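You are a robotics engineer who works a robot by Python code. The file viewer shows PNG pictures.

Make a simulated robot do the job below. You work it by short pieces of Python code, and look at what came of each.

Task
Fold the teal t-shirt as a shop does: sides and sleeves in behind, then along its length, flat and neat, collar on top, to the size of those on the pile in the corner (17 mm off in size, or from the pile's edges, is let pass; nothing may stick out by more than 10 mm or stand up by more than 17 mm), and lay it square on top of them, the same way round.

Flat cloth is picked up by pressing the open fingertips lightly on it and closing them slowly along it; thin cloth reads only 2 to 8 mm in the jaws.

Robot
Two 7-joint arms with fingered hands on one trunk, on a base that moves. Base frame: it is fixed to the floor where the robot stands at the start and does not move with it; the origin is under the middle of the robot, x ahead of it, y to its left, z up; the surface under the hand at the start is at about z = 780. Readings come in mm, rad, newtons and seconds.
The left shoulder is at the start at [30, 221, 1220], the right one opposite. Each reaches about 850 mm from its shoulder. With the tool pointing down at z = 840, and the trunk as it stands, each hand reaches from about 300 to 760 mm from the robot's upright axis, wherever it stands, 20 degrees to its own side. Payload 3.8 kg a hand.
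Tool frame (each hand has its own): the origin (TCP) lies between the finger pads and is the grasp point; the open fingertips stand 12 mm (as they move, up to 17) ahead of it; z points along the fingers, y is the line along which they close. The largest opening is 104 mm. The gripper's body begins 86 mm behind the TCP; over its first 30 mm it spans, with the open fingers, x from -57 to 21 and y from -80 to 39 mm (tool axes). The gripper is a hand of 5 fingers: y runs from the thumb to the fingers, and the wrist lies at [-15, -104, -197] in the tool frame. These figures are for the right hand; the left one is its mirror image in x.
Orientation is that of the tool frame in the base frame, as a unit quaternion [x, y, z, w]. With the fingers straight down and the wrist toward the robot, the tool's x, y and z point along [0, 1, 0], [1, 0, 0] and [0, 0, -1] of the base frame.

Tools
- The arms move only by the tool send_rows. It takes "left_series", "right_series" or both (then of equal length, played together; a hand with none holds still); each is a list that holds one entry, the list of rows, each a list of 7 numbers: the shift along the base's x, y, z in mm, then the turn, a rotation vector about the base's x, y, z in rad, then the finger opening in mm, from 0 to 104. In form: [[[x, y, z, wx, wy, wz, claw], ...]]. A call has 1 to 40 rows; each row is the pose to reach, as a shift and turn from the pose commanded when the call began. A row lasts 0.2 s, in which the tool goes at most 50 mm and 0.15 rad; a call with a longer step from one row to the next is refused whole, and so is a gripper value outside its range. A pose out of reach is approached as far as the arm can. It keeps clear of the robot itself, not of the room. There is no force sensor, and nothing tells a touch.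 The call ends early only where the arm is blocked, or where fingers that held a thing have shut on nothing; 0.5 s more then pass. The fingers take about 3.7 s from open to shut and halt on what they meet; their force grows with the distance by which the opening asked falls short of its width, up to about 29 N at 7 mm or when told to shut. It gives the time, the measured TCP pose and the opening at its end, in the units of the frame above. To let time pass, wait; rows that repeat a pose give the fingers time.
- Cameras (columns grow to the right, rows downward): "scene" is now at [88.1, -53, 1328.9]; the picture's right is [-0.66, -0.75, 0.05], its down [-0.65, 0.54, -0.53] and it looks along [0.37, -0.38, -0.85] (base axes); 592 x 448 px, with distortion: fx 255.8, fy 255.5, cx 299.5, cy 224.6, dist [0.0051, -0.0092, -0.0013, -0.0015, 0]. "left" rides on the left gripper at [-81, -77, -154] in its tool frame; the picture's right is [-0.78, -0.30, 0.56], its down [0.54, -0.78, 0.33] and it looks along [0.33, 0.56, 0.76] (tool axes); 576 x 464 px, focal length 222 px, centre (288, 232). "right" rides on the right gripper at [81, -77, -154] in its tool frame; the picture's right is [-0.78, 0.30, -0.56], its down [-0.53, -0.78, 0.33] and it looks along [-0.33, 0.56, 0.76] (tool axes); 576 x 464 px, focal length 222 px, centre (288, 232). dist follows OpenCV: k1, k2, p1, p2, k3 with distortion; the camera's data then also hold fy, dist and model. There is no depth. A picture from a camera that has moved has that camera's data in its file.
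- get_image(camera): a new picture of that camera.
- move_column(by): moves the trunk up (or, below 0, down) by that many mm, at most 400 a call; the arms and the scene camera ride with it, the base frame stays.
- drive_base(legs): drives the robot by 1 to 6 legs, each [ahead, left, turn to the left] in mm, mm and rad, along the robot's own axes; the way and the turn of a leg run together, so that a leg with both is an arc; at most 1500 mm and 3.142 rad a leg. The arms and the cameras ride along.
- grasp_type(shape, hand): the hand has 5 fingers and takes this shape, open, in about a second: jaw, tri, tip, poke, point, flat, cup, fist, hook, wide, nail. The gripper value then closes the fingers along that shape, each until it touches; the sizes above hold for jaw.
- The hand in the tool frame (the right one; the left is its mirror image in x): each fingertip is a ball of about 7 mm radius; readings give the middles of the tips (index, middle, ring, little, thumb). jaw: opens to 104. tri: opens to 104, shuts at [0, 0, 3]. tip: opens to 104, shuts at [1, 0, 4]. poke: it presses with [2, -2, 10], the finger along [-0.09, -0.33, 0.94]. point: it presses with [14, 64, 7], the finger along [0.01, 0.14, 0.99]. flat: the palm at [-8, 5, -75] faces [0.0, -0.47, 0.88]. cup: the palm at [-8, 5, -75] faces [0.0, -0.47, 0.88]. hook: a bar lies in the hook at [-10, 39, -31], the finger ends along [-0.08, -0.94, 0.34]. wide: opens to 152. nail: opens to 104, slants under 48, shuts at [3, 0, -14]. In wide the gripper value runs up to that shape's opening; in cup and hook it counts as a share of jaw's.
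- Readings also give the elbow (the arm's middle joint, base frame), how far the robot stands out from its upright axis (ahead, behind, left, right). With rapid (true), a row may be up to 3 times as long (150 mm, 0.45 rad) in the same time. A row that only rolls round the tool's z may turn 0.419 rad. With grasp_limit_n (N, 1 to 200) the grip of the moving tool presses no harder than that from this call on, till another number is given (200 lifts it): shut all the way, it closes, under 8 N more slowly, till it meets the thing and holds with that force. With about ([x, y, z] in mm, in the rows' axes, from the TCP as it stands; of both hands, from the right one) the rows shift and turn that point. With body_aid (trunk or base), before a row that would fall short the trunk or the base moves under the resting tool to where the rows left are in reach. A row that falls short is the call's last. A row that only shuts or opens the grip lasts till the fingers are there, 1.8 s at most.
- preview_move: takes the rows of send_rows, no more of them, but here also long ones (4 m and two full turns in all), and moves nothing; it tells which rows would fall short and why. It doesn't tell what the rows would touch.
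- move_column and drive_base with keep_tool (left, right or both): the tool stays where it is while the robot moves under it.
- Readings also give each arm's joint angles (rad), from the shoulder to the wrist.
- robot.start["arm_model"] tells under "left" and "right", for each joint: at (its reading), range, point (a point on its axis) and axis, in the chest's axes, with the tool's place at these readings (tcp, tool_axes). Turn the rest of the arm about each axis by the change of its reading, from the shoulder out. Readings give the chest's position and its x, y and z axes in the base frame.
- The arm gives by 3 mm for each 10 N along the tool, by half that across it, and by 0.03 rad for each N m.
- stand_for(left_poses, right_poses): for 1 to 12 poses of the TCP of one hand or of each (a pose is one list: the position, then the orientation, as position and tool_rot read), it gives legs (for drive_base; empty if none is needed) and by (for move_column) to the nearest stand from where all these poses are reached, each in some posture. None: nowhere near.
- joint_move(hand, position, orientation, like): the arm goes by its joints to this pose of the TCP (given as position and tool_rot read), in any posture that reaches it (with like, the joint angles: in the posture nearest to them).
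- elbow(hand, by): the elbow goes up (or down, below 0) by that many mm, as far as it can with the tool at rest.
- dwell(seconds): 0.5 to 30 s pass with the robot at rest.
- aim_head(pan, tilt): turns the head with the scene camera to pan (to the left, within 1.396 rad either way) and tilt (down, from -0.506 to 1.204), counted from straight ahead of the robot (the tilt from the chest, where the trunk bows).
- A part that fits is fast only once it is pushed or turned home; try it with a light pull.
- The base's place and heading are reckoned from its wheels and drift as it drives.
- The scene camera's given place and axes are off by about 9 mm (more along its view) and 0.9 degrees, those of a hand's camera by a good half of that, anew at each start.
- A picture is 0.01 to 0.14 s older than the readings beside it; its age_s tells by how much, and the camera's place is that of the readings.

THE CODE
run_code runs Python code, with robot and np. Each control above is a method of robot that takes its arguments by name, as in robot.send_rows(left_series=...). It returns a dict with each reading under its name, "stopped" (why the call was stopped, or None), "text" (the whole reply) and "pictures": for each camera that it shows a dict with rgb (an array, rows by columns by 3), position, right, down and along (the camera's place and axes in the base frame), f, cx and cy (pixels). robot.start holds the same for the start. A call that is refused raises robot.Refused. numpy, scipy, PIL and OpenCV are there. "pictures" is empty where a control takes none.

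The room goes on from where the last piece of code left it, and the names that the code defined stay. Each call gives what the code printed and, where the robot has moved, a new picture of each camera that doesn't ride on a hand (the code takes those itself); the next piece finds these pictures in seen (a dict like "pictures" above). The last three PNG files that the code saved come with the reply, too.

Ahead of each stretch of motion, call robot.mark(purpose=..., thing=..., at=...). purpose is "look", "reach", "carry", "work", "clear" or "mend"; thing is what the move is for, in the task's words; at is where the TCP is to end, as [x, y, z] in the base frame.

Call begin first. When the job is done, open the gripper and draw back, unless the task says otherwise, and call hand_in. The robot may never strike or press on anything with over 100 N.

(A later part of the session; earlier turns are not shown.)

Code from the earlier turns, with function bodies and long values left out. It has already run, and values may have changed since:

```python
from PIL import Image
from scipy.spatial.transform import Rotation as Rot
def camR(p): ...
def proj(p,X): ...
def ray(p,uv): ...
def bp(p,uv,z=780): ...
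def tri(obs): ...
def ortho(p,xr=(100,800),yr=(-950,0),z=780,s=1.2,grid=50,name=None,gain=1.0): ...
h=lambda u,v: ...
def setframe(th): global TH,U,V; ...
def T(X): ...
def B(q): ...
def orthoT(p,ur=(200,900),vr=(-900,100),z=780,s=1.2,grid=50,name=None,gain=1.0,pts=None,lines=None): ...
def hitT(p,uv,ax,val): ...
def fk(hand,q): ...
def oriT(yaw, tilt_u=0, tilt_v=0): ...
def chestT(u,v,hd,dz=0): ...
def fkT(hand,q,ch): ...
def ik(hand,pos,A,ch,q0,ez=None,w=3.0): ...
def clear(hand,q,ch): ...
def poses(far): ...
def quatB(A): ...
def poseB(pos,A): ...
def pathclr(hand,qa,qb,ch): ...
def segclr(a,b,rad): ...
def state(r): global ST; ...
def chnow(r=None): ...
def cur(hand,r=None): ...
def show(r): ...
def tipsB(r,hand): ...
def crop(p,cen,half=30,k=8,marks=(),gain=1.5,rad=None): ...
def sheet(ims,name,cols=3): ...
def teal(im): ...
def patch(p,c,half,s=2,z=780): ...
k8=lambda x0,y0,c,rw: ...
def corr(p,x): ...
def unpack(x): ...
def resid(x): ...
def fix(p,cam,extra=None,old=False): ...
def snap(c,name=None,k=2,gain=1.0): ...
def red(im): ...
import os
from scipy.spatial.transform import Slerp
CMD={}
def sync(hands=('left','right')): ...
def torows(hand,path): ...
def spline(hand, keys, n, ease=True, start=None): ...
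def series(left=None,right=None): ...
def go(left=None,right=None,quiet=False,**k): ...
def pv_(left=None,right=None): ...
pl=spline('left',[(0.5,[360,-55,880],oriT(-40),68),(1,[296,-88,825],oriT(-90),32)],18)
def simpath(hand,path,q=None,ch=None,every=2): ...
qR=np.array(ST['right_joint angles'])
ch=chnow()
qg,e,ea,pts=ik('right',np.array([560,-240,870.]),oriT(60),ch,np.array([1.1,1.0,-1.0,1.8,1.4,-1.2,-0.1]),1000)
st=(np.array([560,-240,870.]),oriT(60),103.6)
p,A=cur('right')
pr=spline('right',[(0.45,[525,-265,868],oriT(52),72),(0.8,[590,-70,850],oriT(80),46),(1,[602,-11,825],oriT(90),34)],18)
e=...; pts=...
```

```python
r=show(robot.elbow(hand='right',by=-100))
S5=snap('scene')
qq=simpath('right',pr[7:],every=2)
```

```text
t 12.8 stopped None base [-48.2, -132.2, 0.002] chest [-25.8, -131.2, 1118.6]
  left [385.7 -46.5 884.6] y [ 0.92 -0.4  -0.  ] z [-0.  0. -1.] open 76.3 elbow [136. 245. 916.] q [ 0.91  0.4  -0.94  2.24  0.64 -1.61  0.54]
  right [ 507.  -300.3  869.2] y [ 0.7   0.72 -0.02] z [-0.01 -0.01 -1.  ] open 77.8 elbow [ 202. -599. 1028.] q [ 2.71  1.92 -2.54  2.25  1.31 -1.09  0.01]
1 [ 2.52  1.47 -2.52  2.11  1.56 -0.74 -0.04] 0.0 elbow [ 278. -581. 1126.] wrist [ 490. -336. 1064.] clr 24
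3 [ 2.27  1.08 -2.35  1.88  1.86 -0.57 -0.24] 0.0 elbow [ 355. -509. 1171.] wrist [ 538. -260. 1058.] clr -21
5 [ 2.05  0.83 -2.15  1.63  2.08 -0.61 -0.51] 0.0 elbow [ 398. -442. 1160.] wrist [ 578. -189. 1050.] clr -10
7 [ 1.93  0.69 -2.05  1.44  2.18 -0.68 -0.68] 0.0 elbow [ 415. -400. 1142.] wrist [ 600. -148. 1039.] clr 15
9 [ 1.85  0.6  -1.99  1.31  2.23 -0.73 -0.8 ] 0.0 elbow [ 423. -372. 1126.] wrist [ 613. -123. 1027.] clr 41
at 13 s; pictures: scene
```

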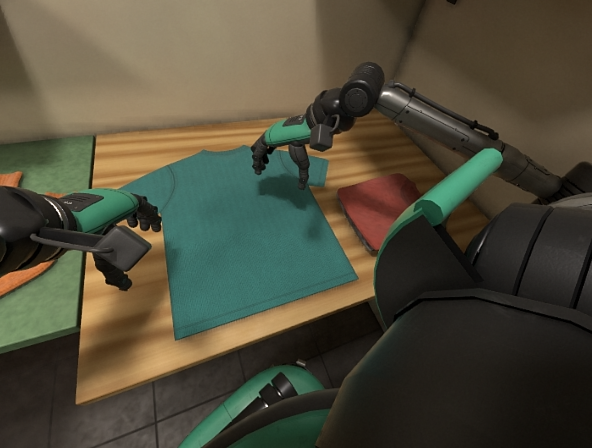

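```python
qR=np.array(ST['right_joint angles']); ch=chnow(); best=[]
for tgt,yaw in (([540,-240,868],55),([565,-200,868],62),([585,-150,865],72),([598,-100,860],80),([602,-30,860],90)):
    for ez in (940,980,1020):
        q=np.array([0.8,1.0,-0.6,1.8,1.4,-1.2,-0.1])
        for _ in range(4): q,e,ea,pts=ik('right',np.array(tgt,float),oriT(yaw),ch,q,ez,w=1.0)
        P_=np.array([fkT('right',qR+(q-qR)*t,ch)[0] for t in np.linspace(0,1,21)])
        dev=np.linalg.norm(P_-np.linspace(P_[0],P_[-1],21),axis=1).max()
        print(tgt,ez,q.round(2),pts[3].round(),pathclr('right',qR,q,ch),round(dev))
```

```text
[540, -240, 868] 940 [ 0.29  0.92  0.04  2.09  1.16 -1.37 -0.17] [ 258. -529.  940.] (37, 868) 75
[540, -240, 868] 980 [ 0.29  1.09 -0.04  2.09  1.25 -1.23 -0.11] [ 263. -554.  980.] (38, 868) 73
[540, -240, 868] 1020 [ 0.33  1.25 -0.15  2.09  1.34 -1.09 -0.07] [ 268. -571. 1020.] (37, 868) 73
[565, -200, 868] 940 [ 0.55  0.86 -0.19  1.94  1.18 -1.39 -0.27] [ 298. -498.  940.] (34, 868) 93
[565, -200, 868] 980 [ 0.63  1.03 -0.36  1.94  1.29 -1.24 -0.21] [ 305. -525.  980.] (37, 868) 90
[565, -200, 868] 1020 [ 0.79  1.17 -0.59  1.94  1.39 -1.1  -0.18] [ 311. -541. 1020.] (38, 868) 87
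[585, -150, 865] 940 [ 0.76  0.73 -0.37  1.75  1.2  -1.42 -0.43] [ 335. -453.  940.] (30, 865) 119
[585, -150, 865] 980 [ 0.89  0.9  -0.59  1.75  1.34 -1.26 -0.38] [ 344. -482.  980.] (33, 865) 113
[585, -150, 865] 1020 [ 1.08  1.02 -0.87  1.75  1.47 -1.12 -0.35] [ 352. -499. 1020.] (34, 865) 108
[598, -100, 860] 940 [ 0.9   0.58 -0.45  1.57  1.17 -1.46 -0.57] [ 358. -403.  940.] (23, 860) 148
[598, -100, 860] 980 [ 1.04  0.75 -0.72  1.57  1.36 -1.29 -0.52] [ 372. -435.  980.] (26, 860) 140
[598, -100, 860] 1020 [ 1.23  0.86 -1.01  1.57  1.53 -1.14 -0.5 ] [ 381. -453. 1020.] (27, 860) 132
[602, -30, 860] 940 [ 1.01  0.3  -0.42  1.34  1.04 -1.56 -0.77] [ 371. -319.  940.] (11, 860) 199
[602, -30, 860] 980 [ 1.16  0.5  -0.76  1.34  1.34 -1.36 -0.68] [ 393. -363.  980.] (15, 860) 180
[602, -30, 860] 1020 [ 1.33  0.62 -1.07  1.34  1.56 -1.19 -0.66] [ 406. -384. 1020.] (15, 860) 169
at 13 s; pictures: none, as the robot has not moved
```

```python
q=np.array([0.8,1.0,-0.6,1.8,1.4,-1.2,-0.1]); tgt=np.array([565,-200,868.])
for _ in range(4): q,e,ea,pts=ik('right',tgt,oriT(62),ch,q,980,w=1.0)
r=show(robot.joint_move(hand='right',position=B(tgt).tolist(),orientation=quatB(oriT(62)),like=q.tolist()))
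CMD['right']=(tgt,oriT(62),CMD['right'][2])
S6=snap('scene'); R6=snap('right')
if r['stopped'] is None and r['right_elbow'][2]<1040:
    pr=spline('right',[(0.65,[595,-55,850],oriT(82),48),(1,[602,-11,822],oriT(90),34)],11)
    pl=spline('left',[(0.6,[315,-78,858],oriT(-66),48),(1,[296,-88,822],oriT(-90),30)],11)
    r=go(pl,pr)
    R7=snap('right','a.png',gain=1.4);L7=snap('left','b.png',gain=1.3)
```

```text
t 17.0 stopped None base [-48.2, -132.2, 0.002] chest [-25.6, -131.2, 1118.7]
  left [385.8 -46.3 884.3] y [ 0.92 -0.4  -0.  ] z [-0.  0. -1.] open 76.3 elbow [136. 245. 917.] q [ 0.92  0.41 -0.95  2.24  0.64 -1.61  0.54]
  right [ 565.4 -199.8  868.1] y [0.47 0.88 0.  ] z [ 0.  0. -1.] open 77.8 elbow [ 305. -524.  979.] q [ 0.62  1.03 -0.35  1.94  1.29 -1.24 -0.21]
t 19.9 stopped None base [-48.2, -132.2, 0.002] chest [-25.8, -131.2, 1118.8]
  left [296.1 -88.2 822.3] y [ 0.01 -1.   -0.  ] z [-0.  0. -1.] open 27.4 elbow [116. 260. 915.] q [ 0.88  0.49 -1.06  2.14  1.27 -1.4  -0.55]
  right [602.2 -10.6 821.7] y [-0.  1.  0.] z [-0.  0. -1.] open 34.8 elbow [ 383. -340.  959.] q [ 1.09  0.41 -0.71  1.26  1.24 -1.33 -0.74]
    left err [ 0.1 -0.2  0.3] [0.1 0.2 0.3] tips [-6.0, 21.0, 4.5] [11.1, 22.8, 2.9] [0.3, -18.8, 3.7] open 27.4
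    right err [ 0.2  0.4 -0.3] [0.2 0.  0.1] tips [5.5, 23.5, 3.7] [-11.4, 23.7, 2.7] [0.2, -24.1, 4.1] open 34.8
at 20 s; pictures: scene, a.png, b.png
```

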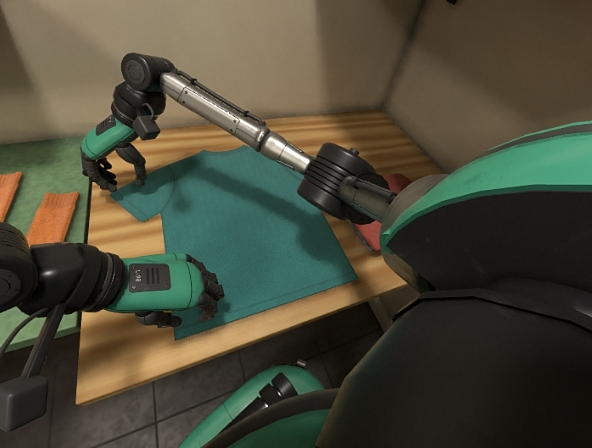

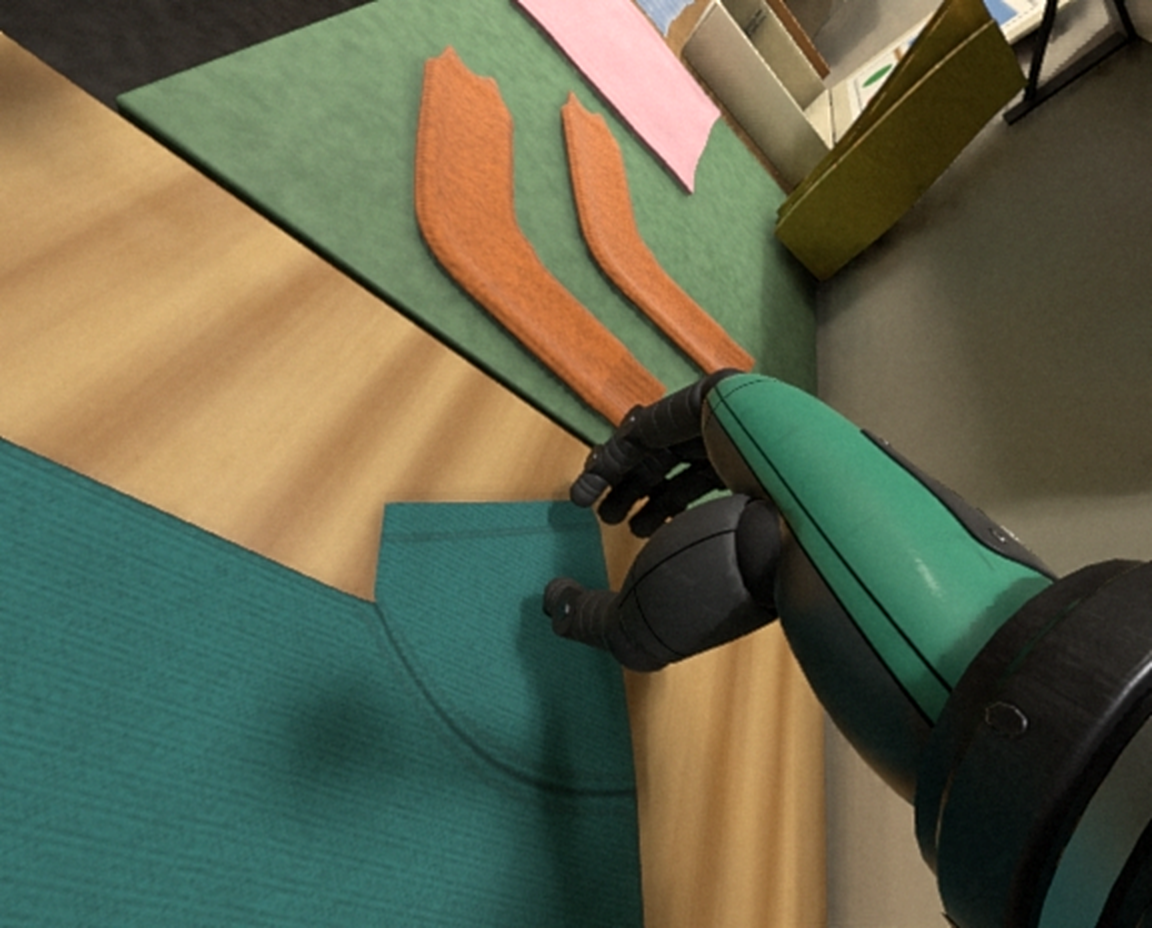

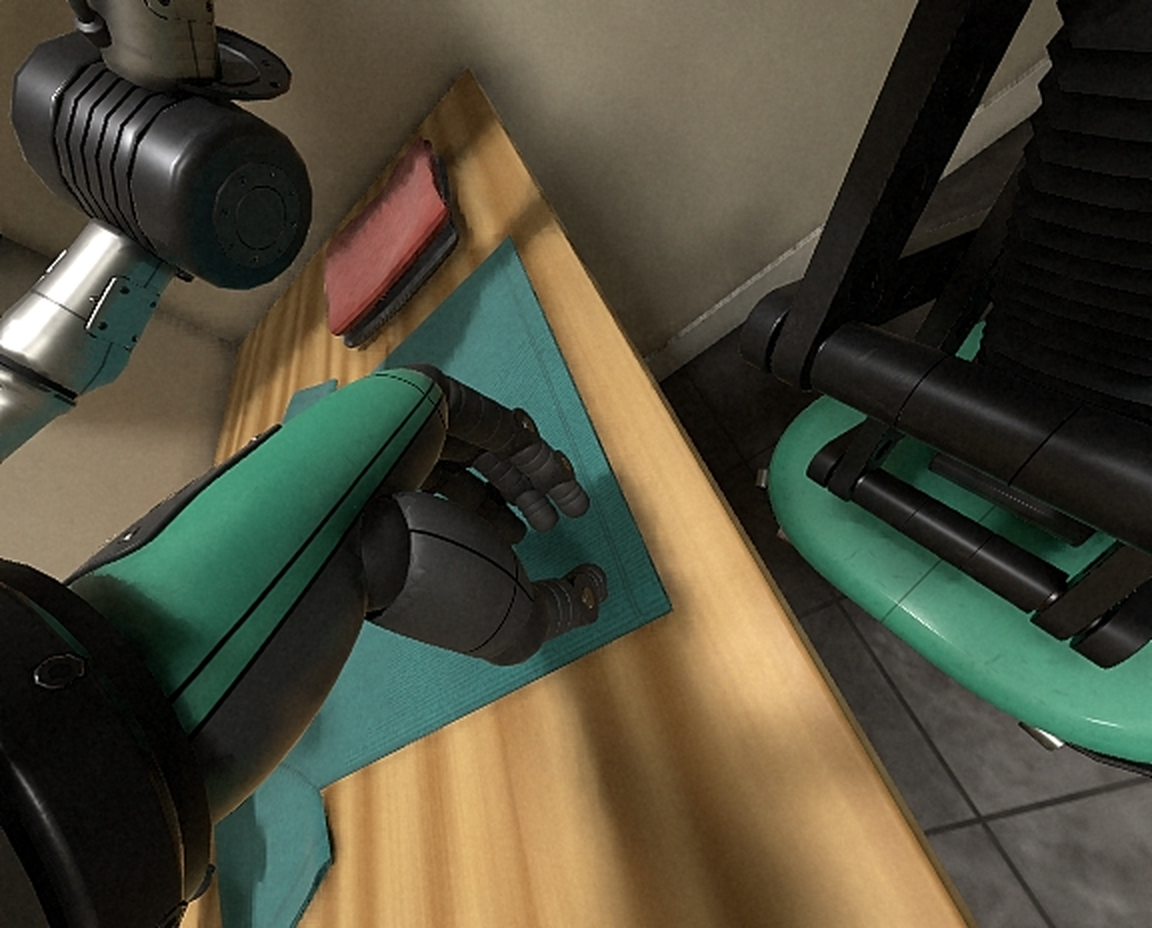

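```python
def tipsT(hand,r=None): return T(tipsB(r or ST,hand))
def local(p,hand,c,half=90,z=782,s=3,gain=1.5,name='t.png'):
    orthoT(p,ur=(c[0]-half,c[0]+half),vr=(c[1]-half,c[1]+half),z=z,s=s,grid=20,name=name,gain=gain,pts=list(tipsT(hand)) if hand else None)
    im=Image.open(name).copy(); os.remove(name); return im
sheet([local(R7,'right',(590,-20)),local(L7,'left',(320,-90))],'a.png',2)
print(tipsT('right').round(1),tipsT('left').round(1))
orthoT(L7,name='b.png',gain=1.4,ur=(230,800),vr=(-760,100),s=1.4,z=782)
```

```text
[[596.7  12.9 818.1]
 [613.6  13.2 819.1]
 [630.1  14.2 821.7]
 [645.7  16.9 833.7]
 [602.1 -34.6 817.5]] [[ 290.2 -109.3  817.8]
 [ 307.3 -111.   819.3]
 [ 323.9 -110.1  823. ]
 [ 339.9 -111.8  835.1]
 [ 296.3  -69.4  818.6]]
at 20 s; pictures: a.png, b.png
```

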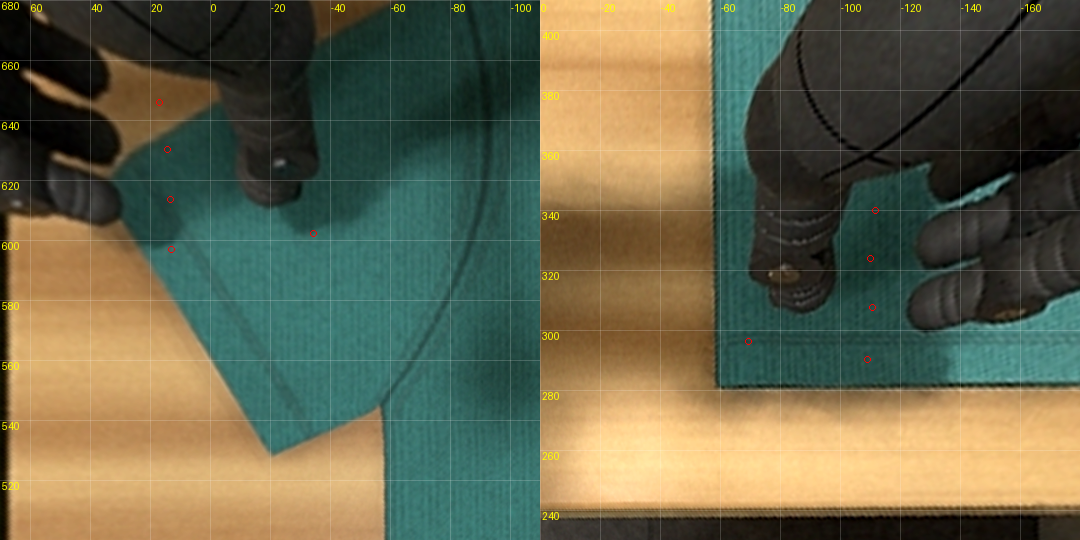

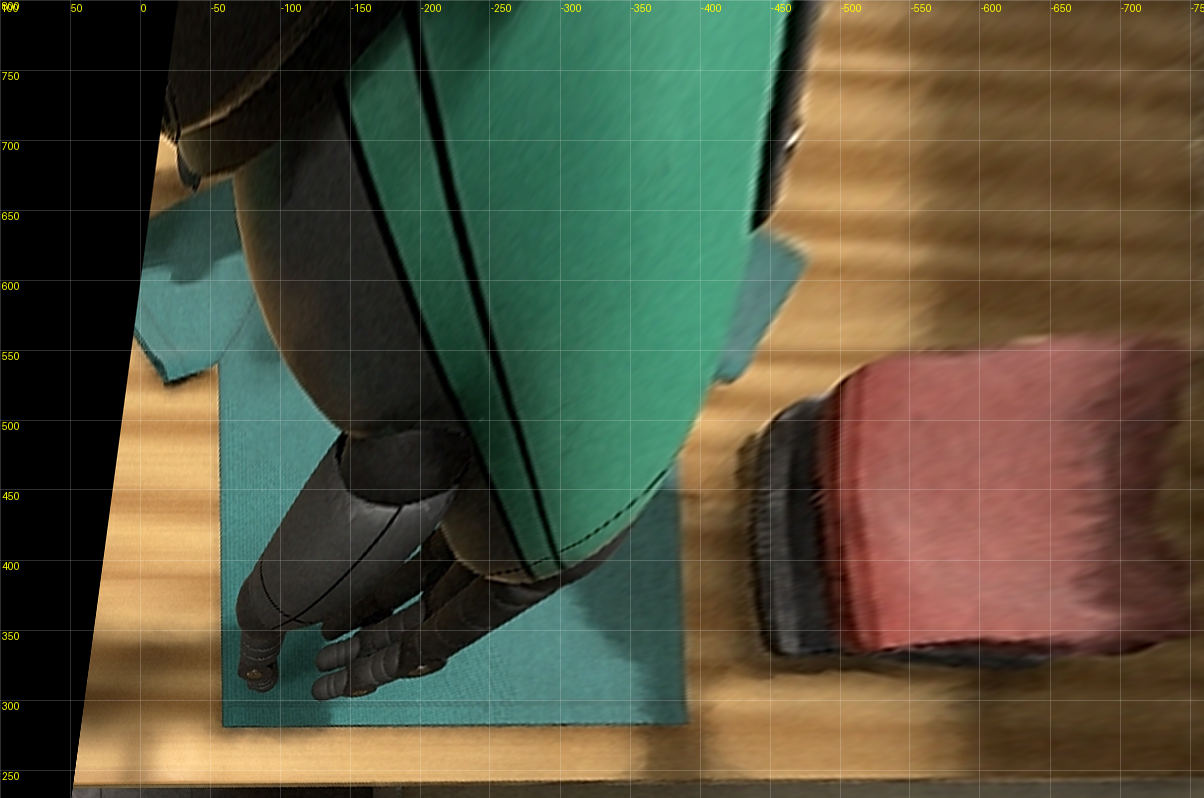

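```python
def line(hand,pos,A=None,g=None,n=3,ease=True):
    p0,A0,g0=CMD[hand]
    return spline(hand,[(1,pos,A0 if A is None else A,g0 if g is None else g)],n,ease)
r=go(line('left',[297,-87,795],g=33,n=4),line('right',[602,-11,795],n=4),quiet=True)
print(r['left_fingertips'],r['right_fingertips'])
R8=snap('right');L8=snap('left')
def tipview(p,gain=1.8,half=60,k=5): 
    return crop(p,(288,280),half,k,gain=gain)
sheet([tipview(R8),tipview(L8)],'a.png',2)
```

```text
left err [ 0.2 -1.   0.3] [0.1 0.2 0.3] tips [-6.1, 23.7, 3.9] [10.8, 24.1, 4.0] [0.4, -24.3, 2.8] open 32.2
    right err [-0.1 -0.1 -0.2] [ 0.2  0.  -0. ] tips [5.5, 23.5, 3.7] [-11.4, 23.7, 2.7] [0.2, -24.8, 3.4] open 34.4
[[-6.1, 23.7, 3.9], [10.8, 24.1, 4.0], [26.6, 24.4, -0.8], [42.5, 25.8, -12.3], [0.4, -24.3, 2.8]] [[5.5, 23.5, 3.7], [-11.4, 23.7, 2.7], [-27.9, 24.7, 0.1], [-43.5, 27.5, -11.9], [0.2, -24.8, 3.4]]
at 22 s; pictures: scene, a.png
```

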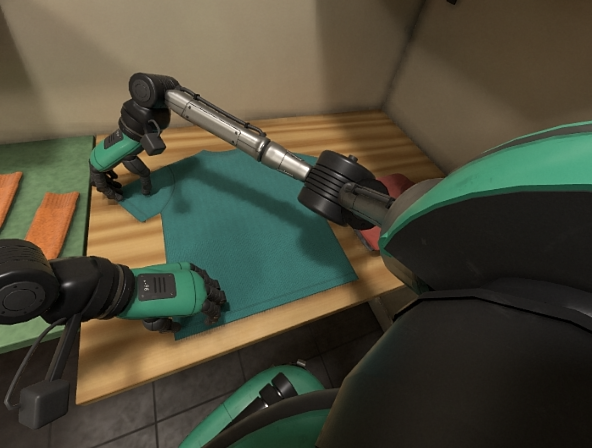

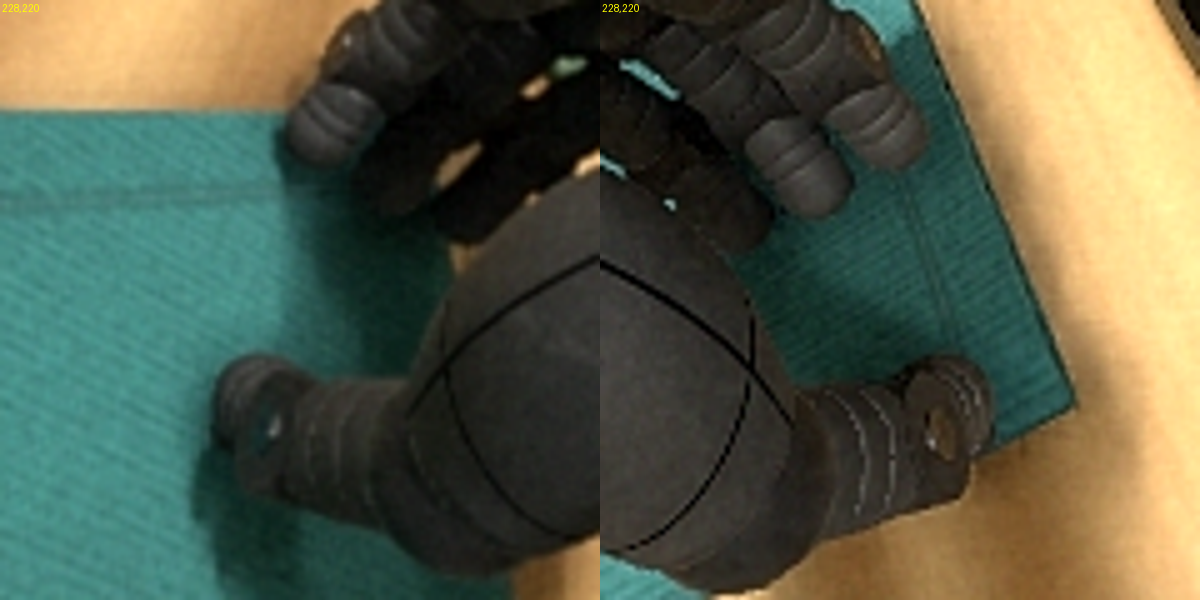

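```python
r=go(line('left',[297,-87,791],n=1),line('right',[602,-11,791],n=1),quiet=True)
print(r['left_fingertips'],r['right_fingertips'],r['chest position'])
R9=snap('right');L9=snap('left')
sheet([tipview(R9),tipview(L9)],'a.png',2)
```

```text
left err [-0.1 -0.8  1.1] [0.1 0.2 0.3] tips [-6.1, 23.7, 3.9] [10.8, 24.1, 4.0] [0.4, -24.3, 2.8] open 32.2
    right err [0.1 0.1 0.7] [ 0.2  0.  -0. ] tips [5.5, 23.5, 3.7] [-11.4, 23.7, 2.7] [0.2, -24.8, 3.4] open 34.4
[[-6.1, 23.7, 3.9], [10.8, 24.1, 4.0], [26.6, 24.4, -0.8], [42.5, 25.8, -12.3], [0.4, -24.3, 2.8]] [[5.5, 23.5, 3.7], [-11.4, 23.7, 2.7], [-27.9, 24.7, 0.1], [-43.5, 27.5, -11.9], [0.2, -24.8, 3.4]] [-25.8, -131.1, 1118.8]
at 22 s; pictures: scene, a.png
```

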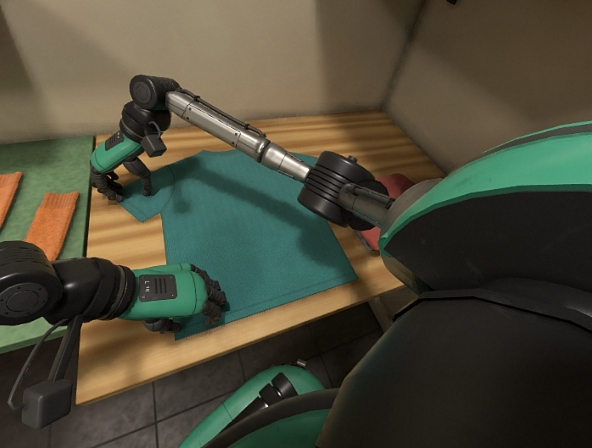

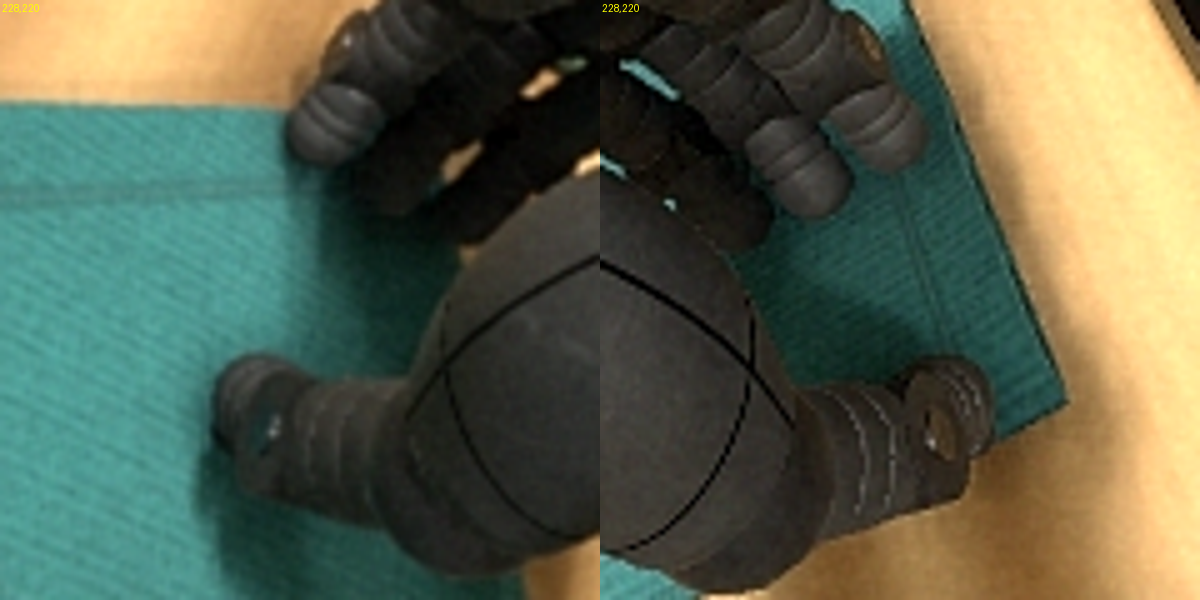

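```python
print(cur('left')[0],cur('right')[0])
rr=robot.get_image(camera='right'); print({k:rr[k] for k in rr if k in ('time','left_position','right_position')})
r=go(line('left',[297,-87,788],n=1),line('right',[602,-11,788],n=1),quiet=True)
print(r['left_fingertips'],r['right_fingertips'],r['chest position'])
R10=snap('right');L10=snap('left')
sheet([tipview(R10),tipview(L10)],'a.png',2)
print(R9['position'],R10['position'],L9['position'],L10['position'])
```

```text
[296.94937096 -87.8343958  792.1       ] [602.14597713 -10.91202205 791.7       ]
{}
    left err [-0.  -1.2  3.1] [-0.3 -0.1 -0. ] tips [-6.4, 23.5, 3.9] [10.8, 24.1, 4.0] [0.4, -24.3, 2.8] open 32.5
    right err [0.1 0.3 3.4] [ 0.2  0.  -0. ] tips [5.5, 23.5, 3.7] [-11.4, 23.7, 2.7] [0.2, -24.8, 3.4] open 33.4
[[-6.4, 23.5, 3.9], [10.8, 24.1, 4.0], [26.6, 24.4, -0.8], [42.5, 25.8, -12.3], [0.4, -24.3, 2.8]] [[5.5, 23.5, 3.7], [-11.4, 23.7, 2.7], [-27.9, 24.7, 0.1], [-43.5, 27.5, -11.9], [0.2, -24.8, 3.4]] [-26.5, -131.4, 1119.0]
[ 459.73946878 -260.76578154  943.04196023] [ 459.44190669 -260.56590359  942.64188446] [199.70558962 -86.87109843 941.69912362] [200.28633775 -85.81063316 940.01802728]
at 23 s; pictures: scene, a.png
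```

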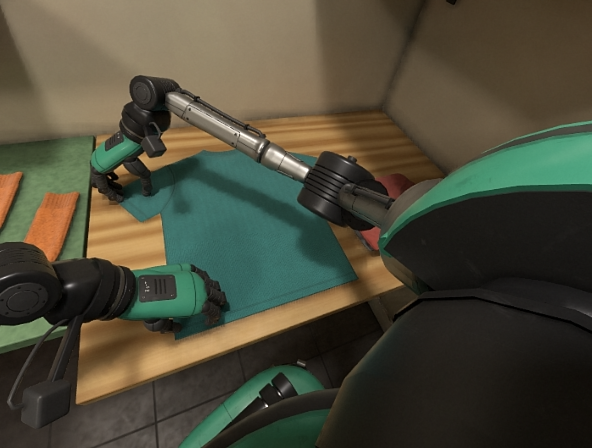

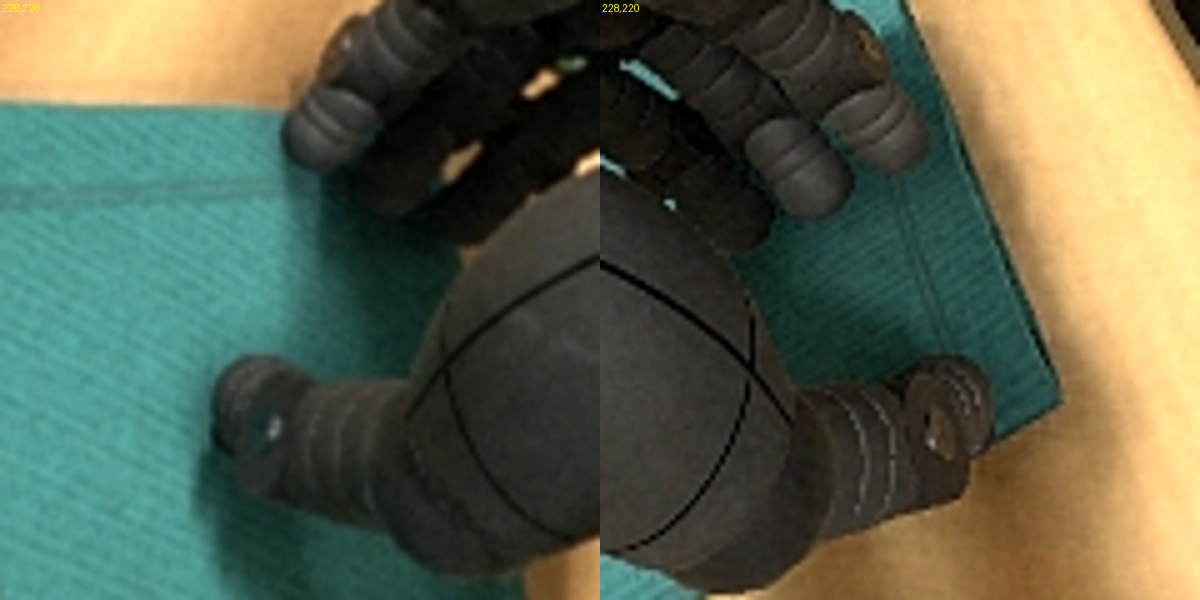

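```python
def pinchpath(hand,dirv,z,n=8,gend=0,tail=2,share=1.0):
    # dirv: way the TCP goes (toward the digit that stays)
    p0,A0,g0=CMD[hand]; out=[]; dirv=np.array(dirv,float)
    for i in range(1,n+1):
        g=g0+(gend-g0)*i/n; s=share*(g0-max(g,3))/2
        out.append((np.array([p0[0],p0[1],z])+dirv*s,A0,g))
    return out+[out[-1]]*tail
robot.mark(purpose='work',thing='teal t-shirt, fold left side and sleeve in',at=B(np.array([602,-245,800.])).tolist())
r=go(pinchpath('left',[0,-1,0],789.5),pinchpath('right',[0,-1,0],789.5),quiet=True)
print(r['left_fingertips'],r['right_fingertips'])
R11=snap('right');L11=snap('left')
sheet([tipview(R11,half=75,k=4),tipview(L11,half=75,k=4)],'a.png',2)
```

```text
left err [ 0.2 -1.2  1.9] [-0.1 -0.  -0.1] tips [-5.6, 8.0, 3.8] [10.3, 10.9, 3.1] [0.9, 5.1, -1.9] open 2.5
    right err [ 0.3 -0.1  1.9] [ 0.4 -0.1 -0. ] tips [7.7, 2.9, 4.3] [-8.0, 2.8, 3.5] [-0.3, 3.0, 1.8] open 0.0
[[-5.6, 8.0, 3.8], [10.3, 10.9, 3.1], [27.1, 4.3, 0.7], [42.8, 5.3, -12.1], [0.9, 5.1, -1.9]] [[7.7, 2.9, 4.3], [-8.0, 2.8, 3.5], [-27.1, -1.2, 1.2], [-42.5, 2.0, -12.5], [-0.3, 3.0, 1.8]]
at 27 s; pictures: scene, a.png
```

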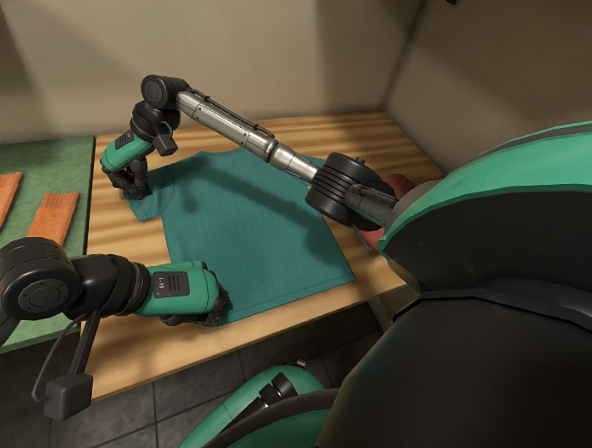

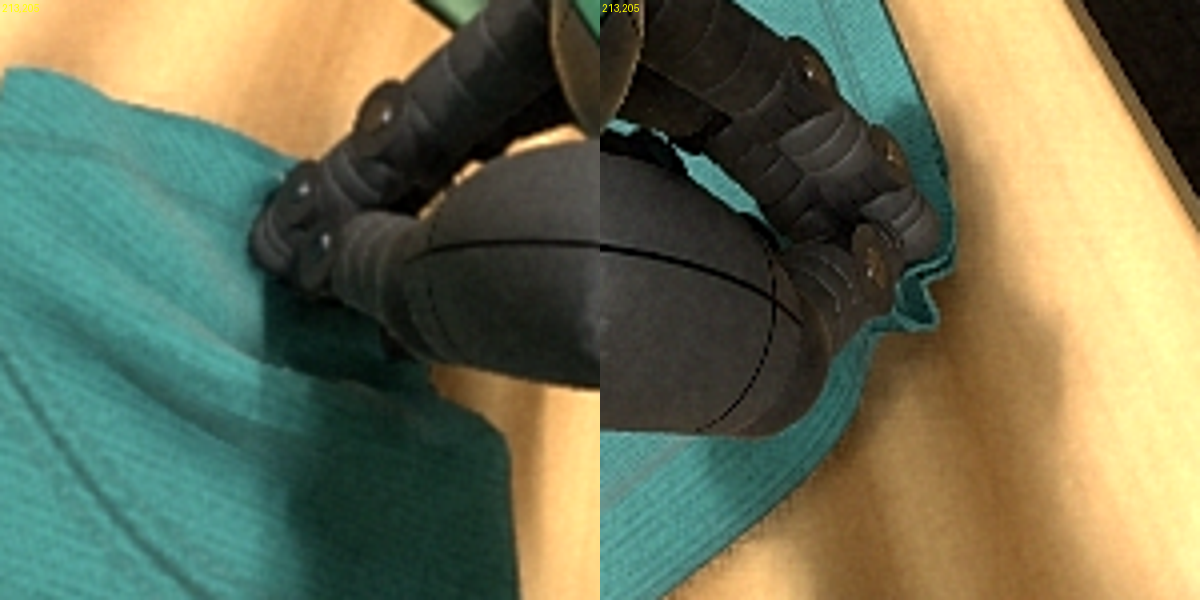

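```python
R11=snap('right','a.png',gain=1.5);L11=snap('left','b.png',gain=1.5); S11=snap('scene')
sheet([crop(S11,(145,190),45,7,gain=1.5),crop(R11,(278,268),30,10,gain=2.6)],'c.png',2)
```

```text
at 27 s; pictures: a.png, b.png, c.png
```

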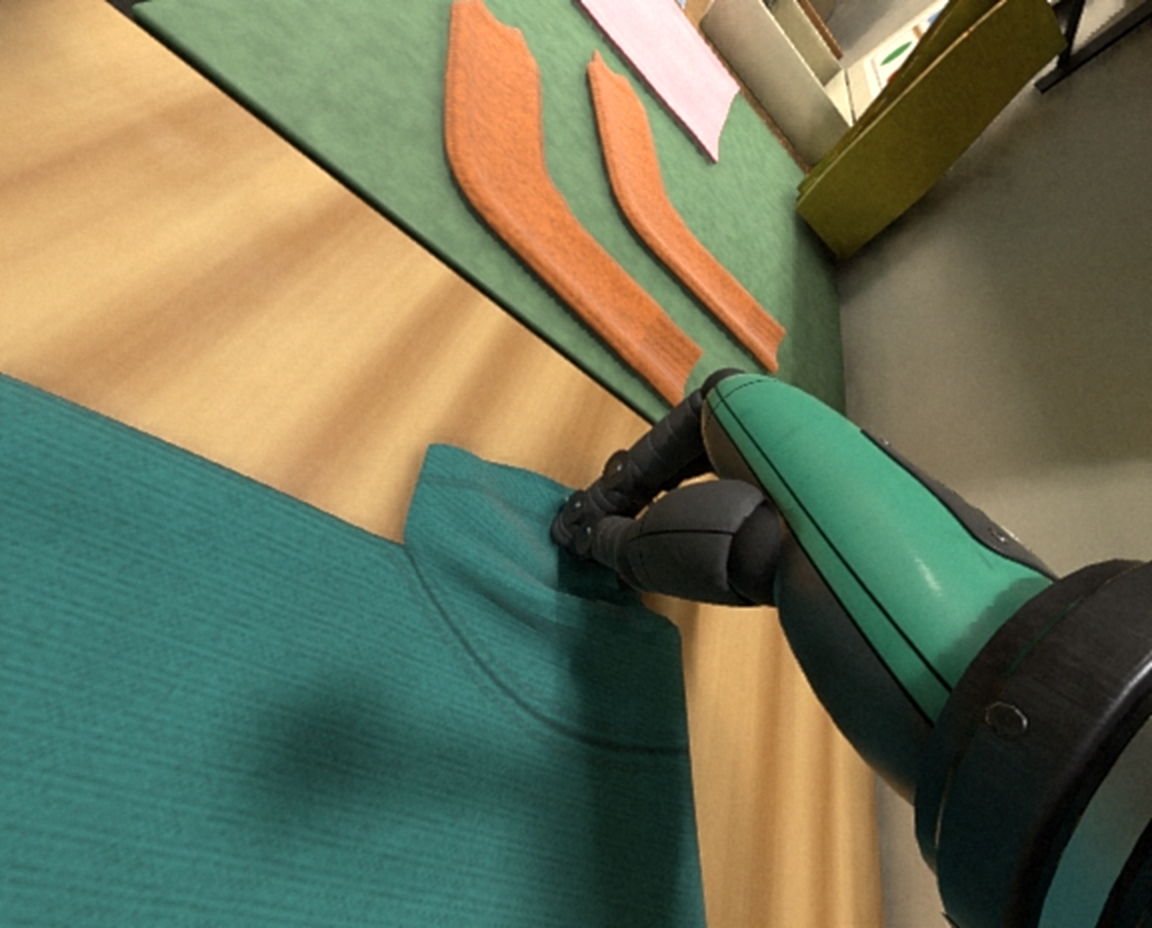

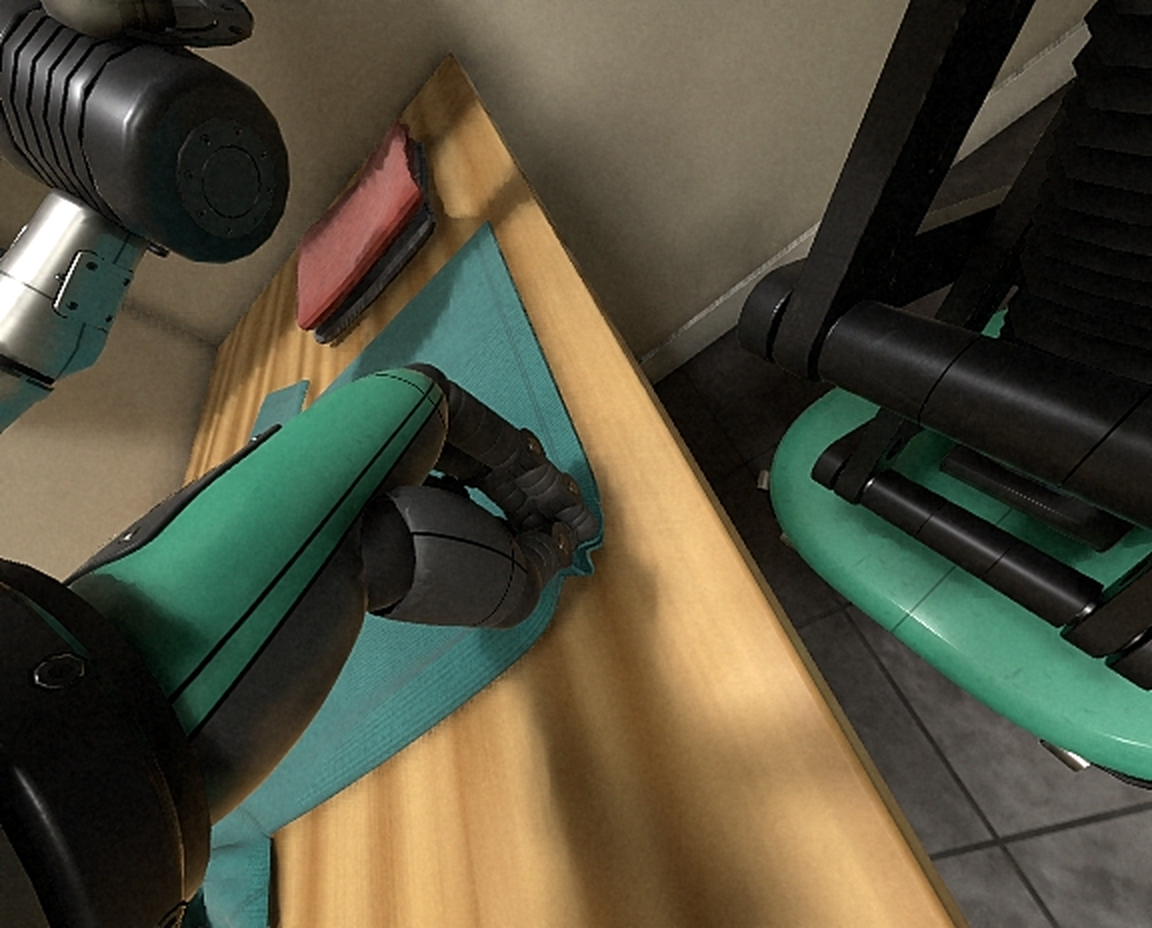

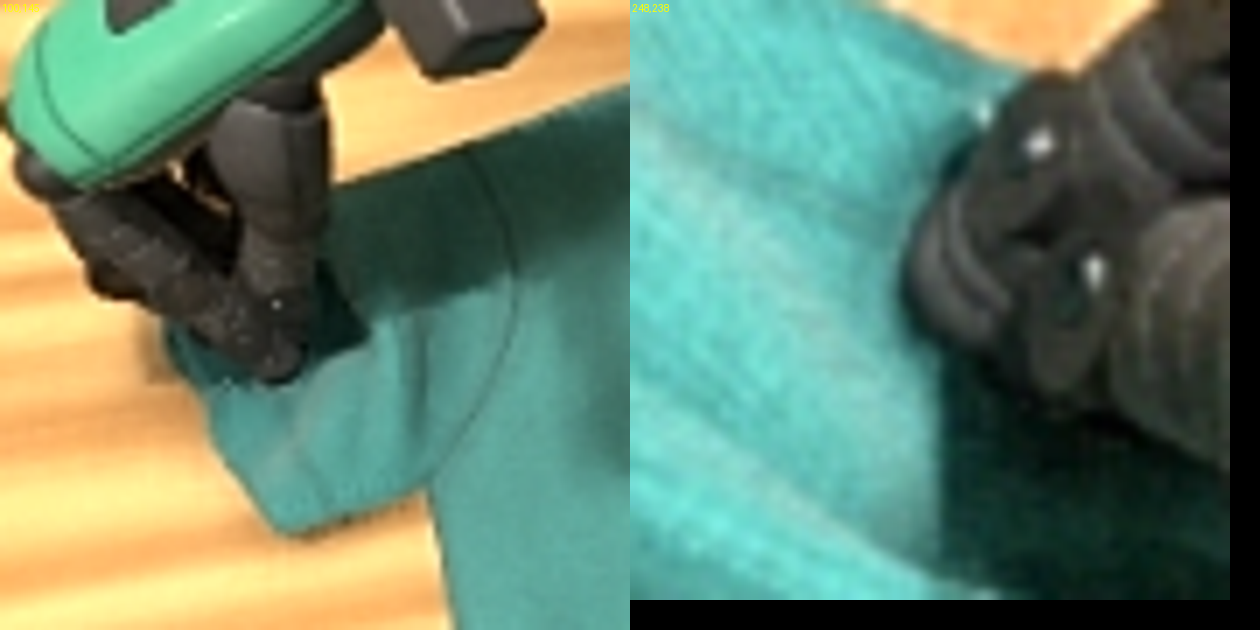

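```python
robot.mark(purpose='mend',thing='teal t-shirt, left sleeve',at=B(np.array([600,-25,790.])).tolist())
pr=spline('right',[(0.3,[602,-26,803],oriT(90),10),(1,[600,-26,810],oriT(90,1),54)],9,ease=False)
r=go(None,pr,quiet=True)
R12=snap('right'); S12=snap('scene')
sheet([local(R12,'right',(590,-30)),tipview(R12,half=90,k=3),crop(S12,(145,190),45,6,gain=1.5)],'a.png',3)
print(tipsT('right').round(1))
```

```text
right err [0.4 0.1 0.6] [-0.4 -0.1 -0.1] tips [5.8, 34.1, 4.0] [-10.4, 33.9, 3.8] [0.0, -33.5, 3.1] open 51.0
[[594.7   8.2 806.9]
 [610.9   8.  807.2]
 [627.8   7.5 811.2]
 [643.6  10.3 822.4]
 [600.3 -59.4 807.1]]
at 29 s; pictures: scene, a.png
```

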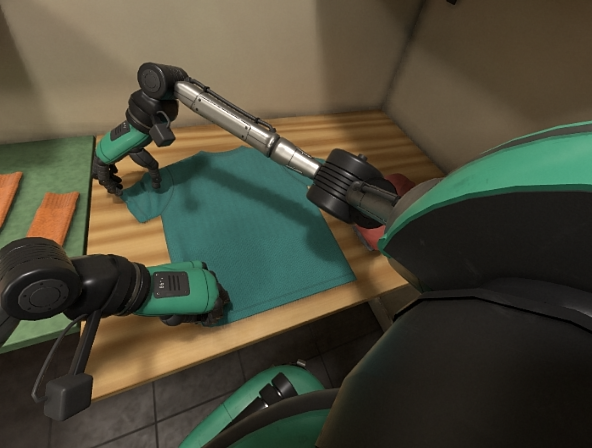

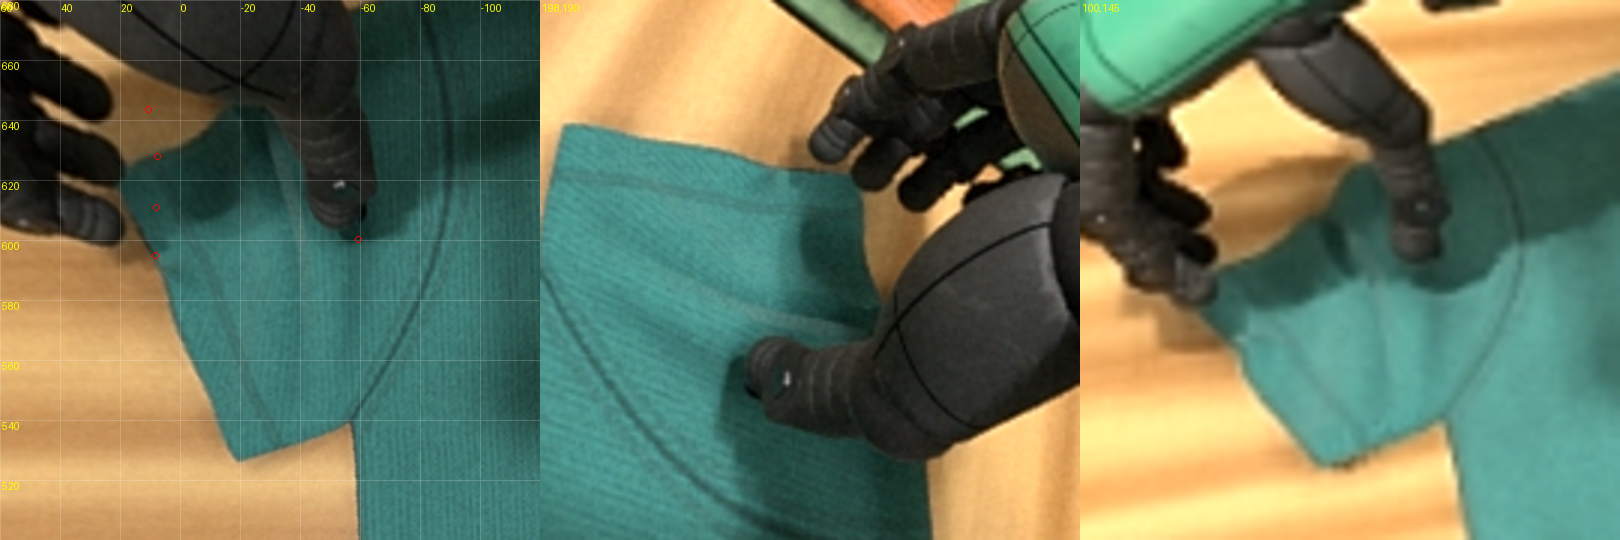

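```python
pr=line('right',[601,-32,788.5],A=oriT(90,1.5),g=54,n=4)
r=go(None,pr,quiet=True)
r=go(None,pinchpath('right',[0,-1,0],788.5,n=12,share=0.9),quiet=True)
print(r['right_fingertips'],r['left_opening'])
R13=snap('right'); S13=snap('scene')
sheet([local(R13,'right',(590,-50)),tipview(R13,half=54,k=5),crop(S13,(145,190),45,6,gain=1.5)],'a.png',3)
print(tipsT('right').round(1))
```

```text
right err [0.3 0.2 2.9] [-0.2 -0.  -0. ] tips [5.8, 34.1, 4.0] [-10.4, 33.9, 3.8] [0.0, -33.5, 3.1] open 52.9
    right err [-0.5  0.6  2.2] [ 0.1  0.1 -0. ] tips [7.2, 11.8, 2.5] [-10.5, 9.1, 2.0] [1.2, 1.2, -1.2] open 7.6
[[7.2, 11.8, 2.5], [-10.5, 9.1, 2.0], [-27.3, 6.3, 0.3], [-42.8, 8.6, -11.5], [1.2, 1.2, -1.2]] 2.1
[[593.3 -42.5 788.5]
 [611.  -45.2 788.9]
 [627.8 -48.1 790.6]
 [643.3 -46.1 802.4]
 [599.3 -53.2 791.9]]
at 34 s; pictures: scene, a.png
```

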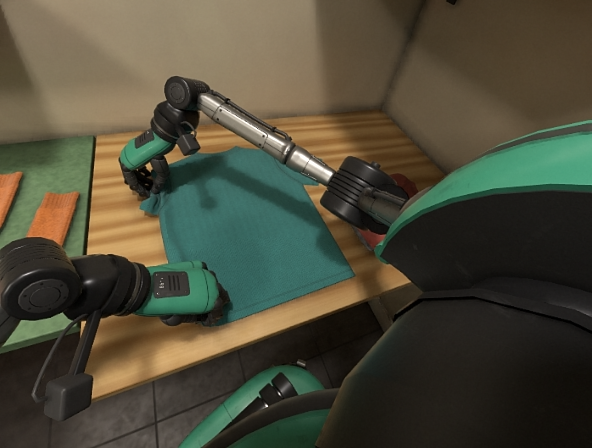

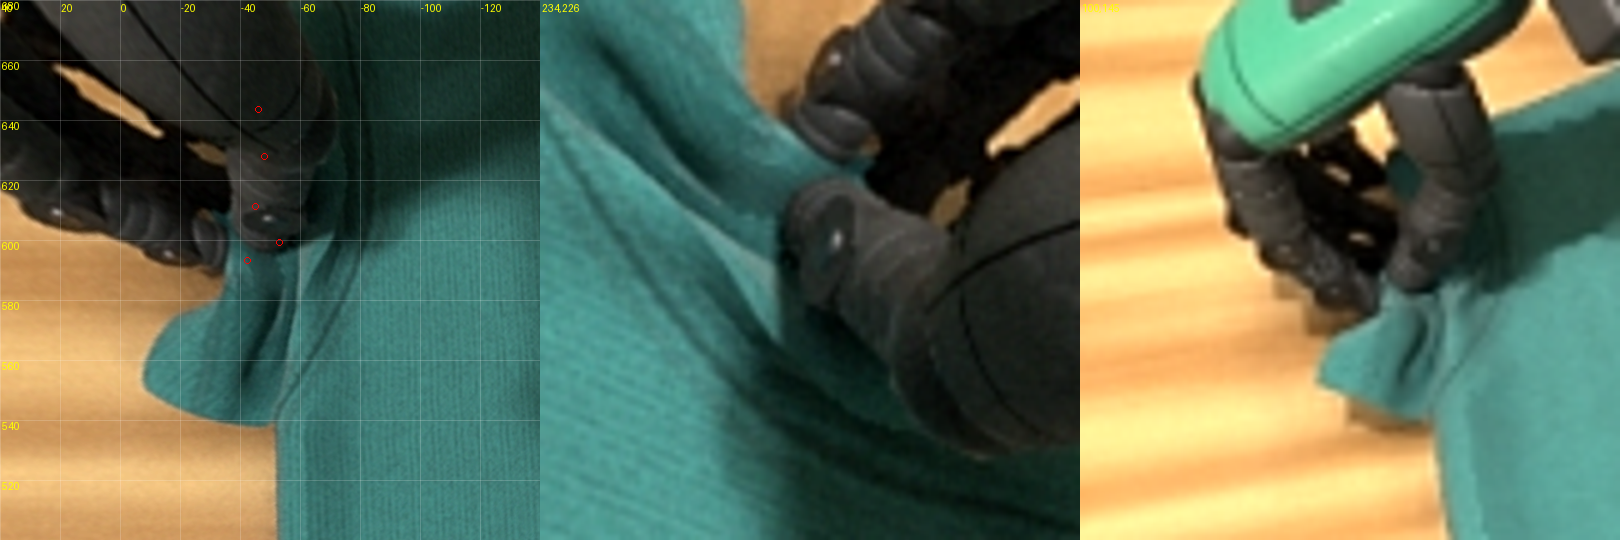

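```python
def arc(hand,pend,h,n,A1=None,g=0,Amid=None):
    p0,A0,_=CMD[hand]; pend=np.array(pend,float); A1=A0 if A1 is None else A1
    sl=Slerp([0,1],Rot.from_matrix([A0,A1])) if Amid is None else Slerp([0,.6,1],Rot.from_matrix([A0,Amid,A1])); out=[]
    for i in range(1,n+1):
        t=i/n; s=0.65*(1-np.cos(np.pi*t))/2+0.35*t
        p=p0+(pend-p0)*s; p[2]+=h*np.sin(np.pi*t)
        out.append((p,sl(t).as_matrix(),g))
    return out
robot.mark(purpose='work',thing='teal t-shirt, fold left side and sleeve in',at=B(np.array([601,-200,800.])).tolist())
pl=arc('left',[297,-148,806],20,12,oriT(-90,8)); pr=arc('right',[601,-188,812],48,12,oriT(90,8))
r=go(pl,pr)
R14=snap('right','a.png',gain=1.5);L14=snap('left','b.png',gain=1.5); S14=snap('scene')
orthoT(S14,name='c.png',gain=1.2,ur=(230,780),vr=(-520,60),s=1.8,z=784)
```

```text
t 36.5 stopped None base [-48.2, -132.2, 0.002] chest [-26.0, -131.1, 1119.5]
  left [ 296.6 -148.7  807.1] y [-0.   -0.99 -0.14] z [-0.    0.14 -0.99] open 1.9 elbow [164. 202. 913.] q [ 0.96  0.24 -1.22  2.02  1.08 -1.48 -0.39]
  right [ 601.1 -189.   812.4] y [0.   0.99 0.13] z [-0.    0.13 -0.99] open 4.6 elbow [ 329. -473.  949.] q [ 0.74  0.81 -0.41  1.48  1.57 -1.34 -1.02]
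    left err [-0.4 -0.7  1.1] [ 0.   0.  -0.1] tips [-6.3, 6.6, 2.7] [12.1, 9.7, 3.7] [2.6, 5.7, -3.9] open 1.9
    right err [ 0.1 -1.   0.4] [-0.3  0.1 -0.1] tips [1.5, 13.8, 3.9] [-12.2, 7.8, 3.2] [-0.1, 1.3, -1.5] open 4.6
at 37 s; pictures: scene, a.png, b.png, c.png
```

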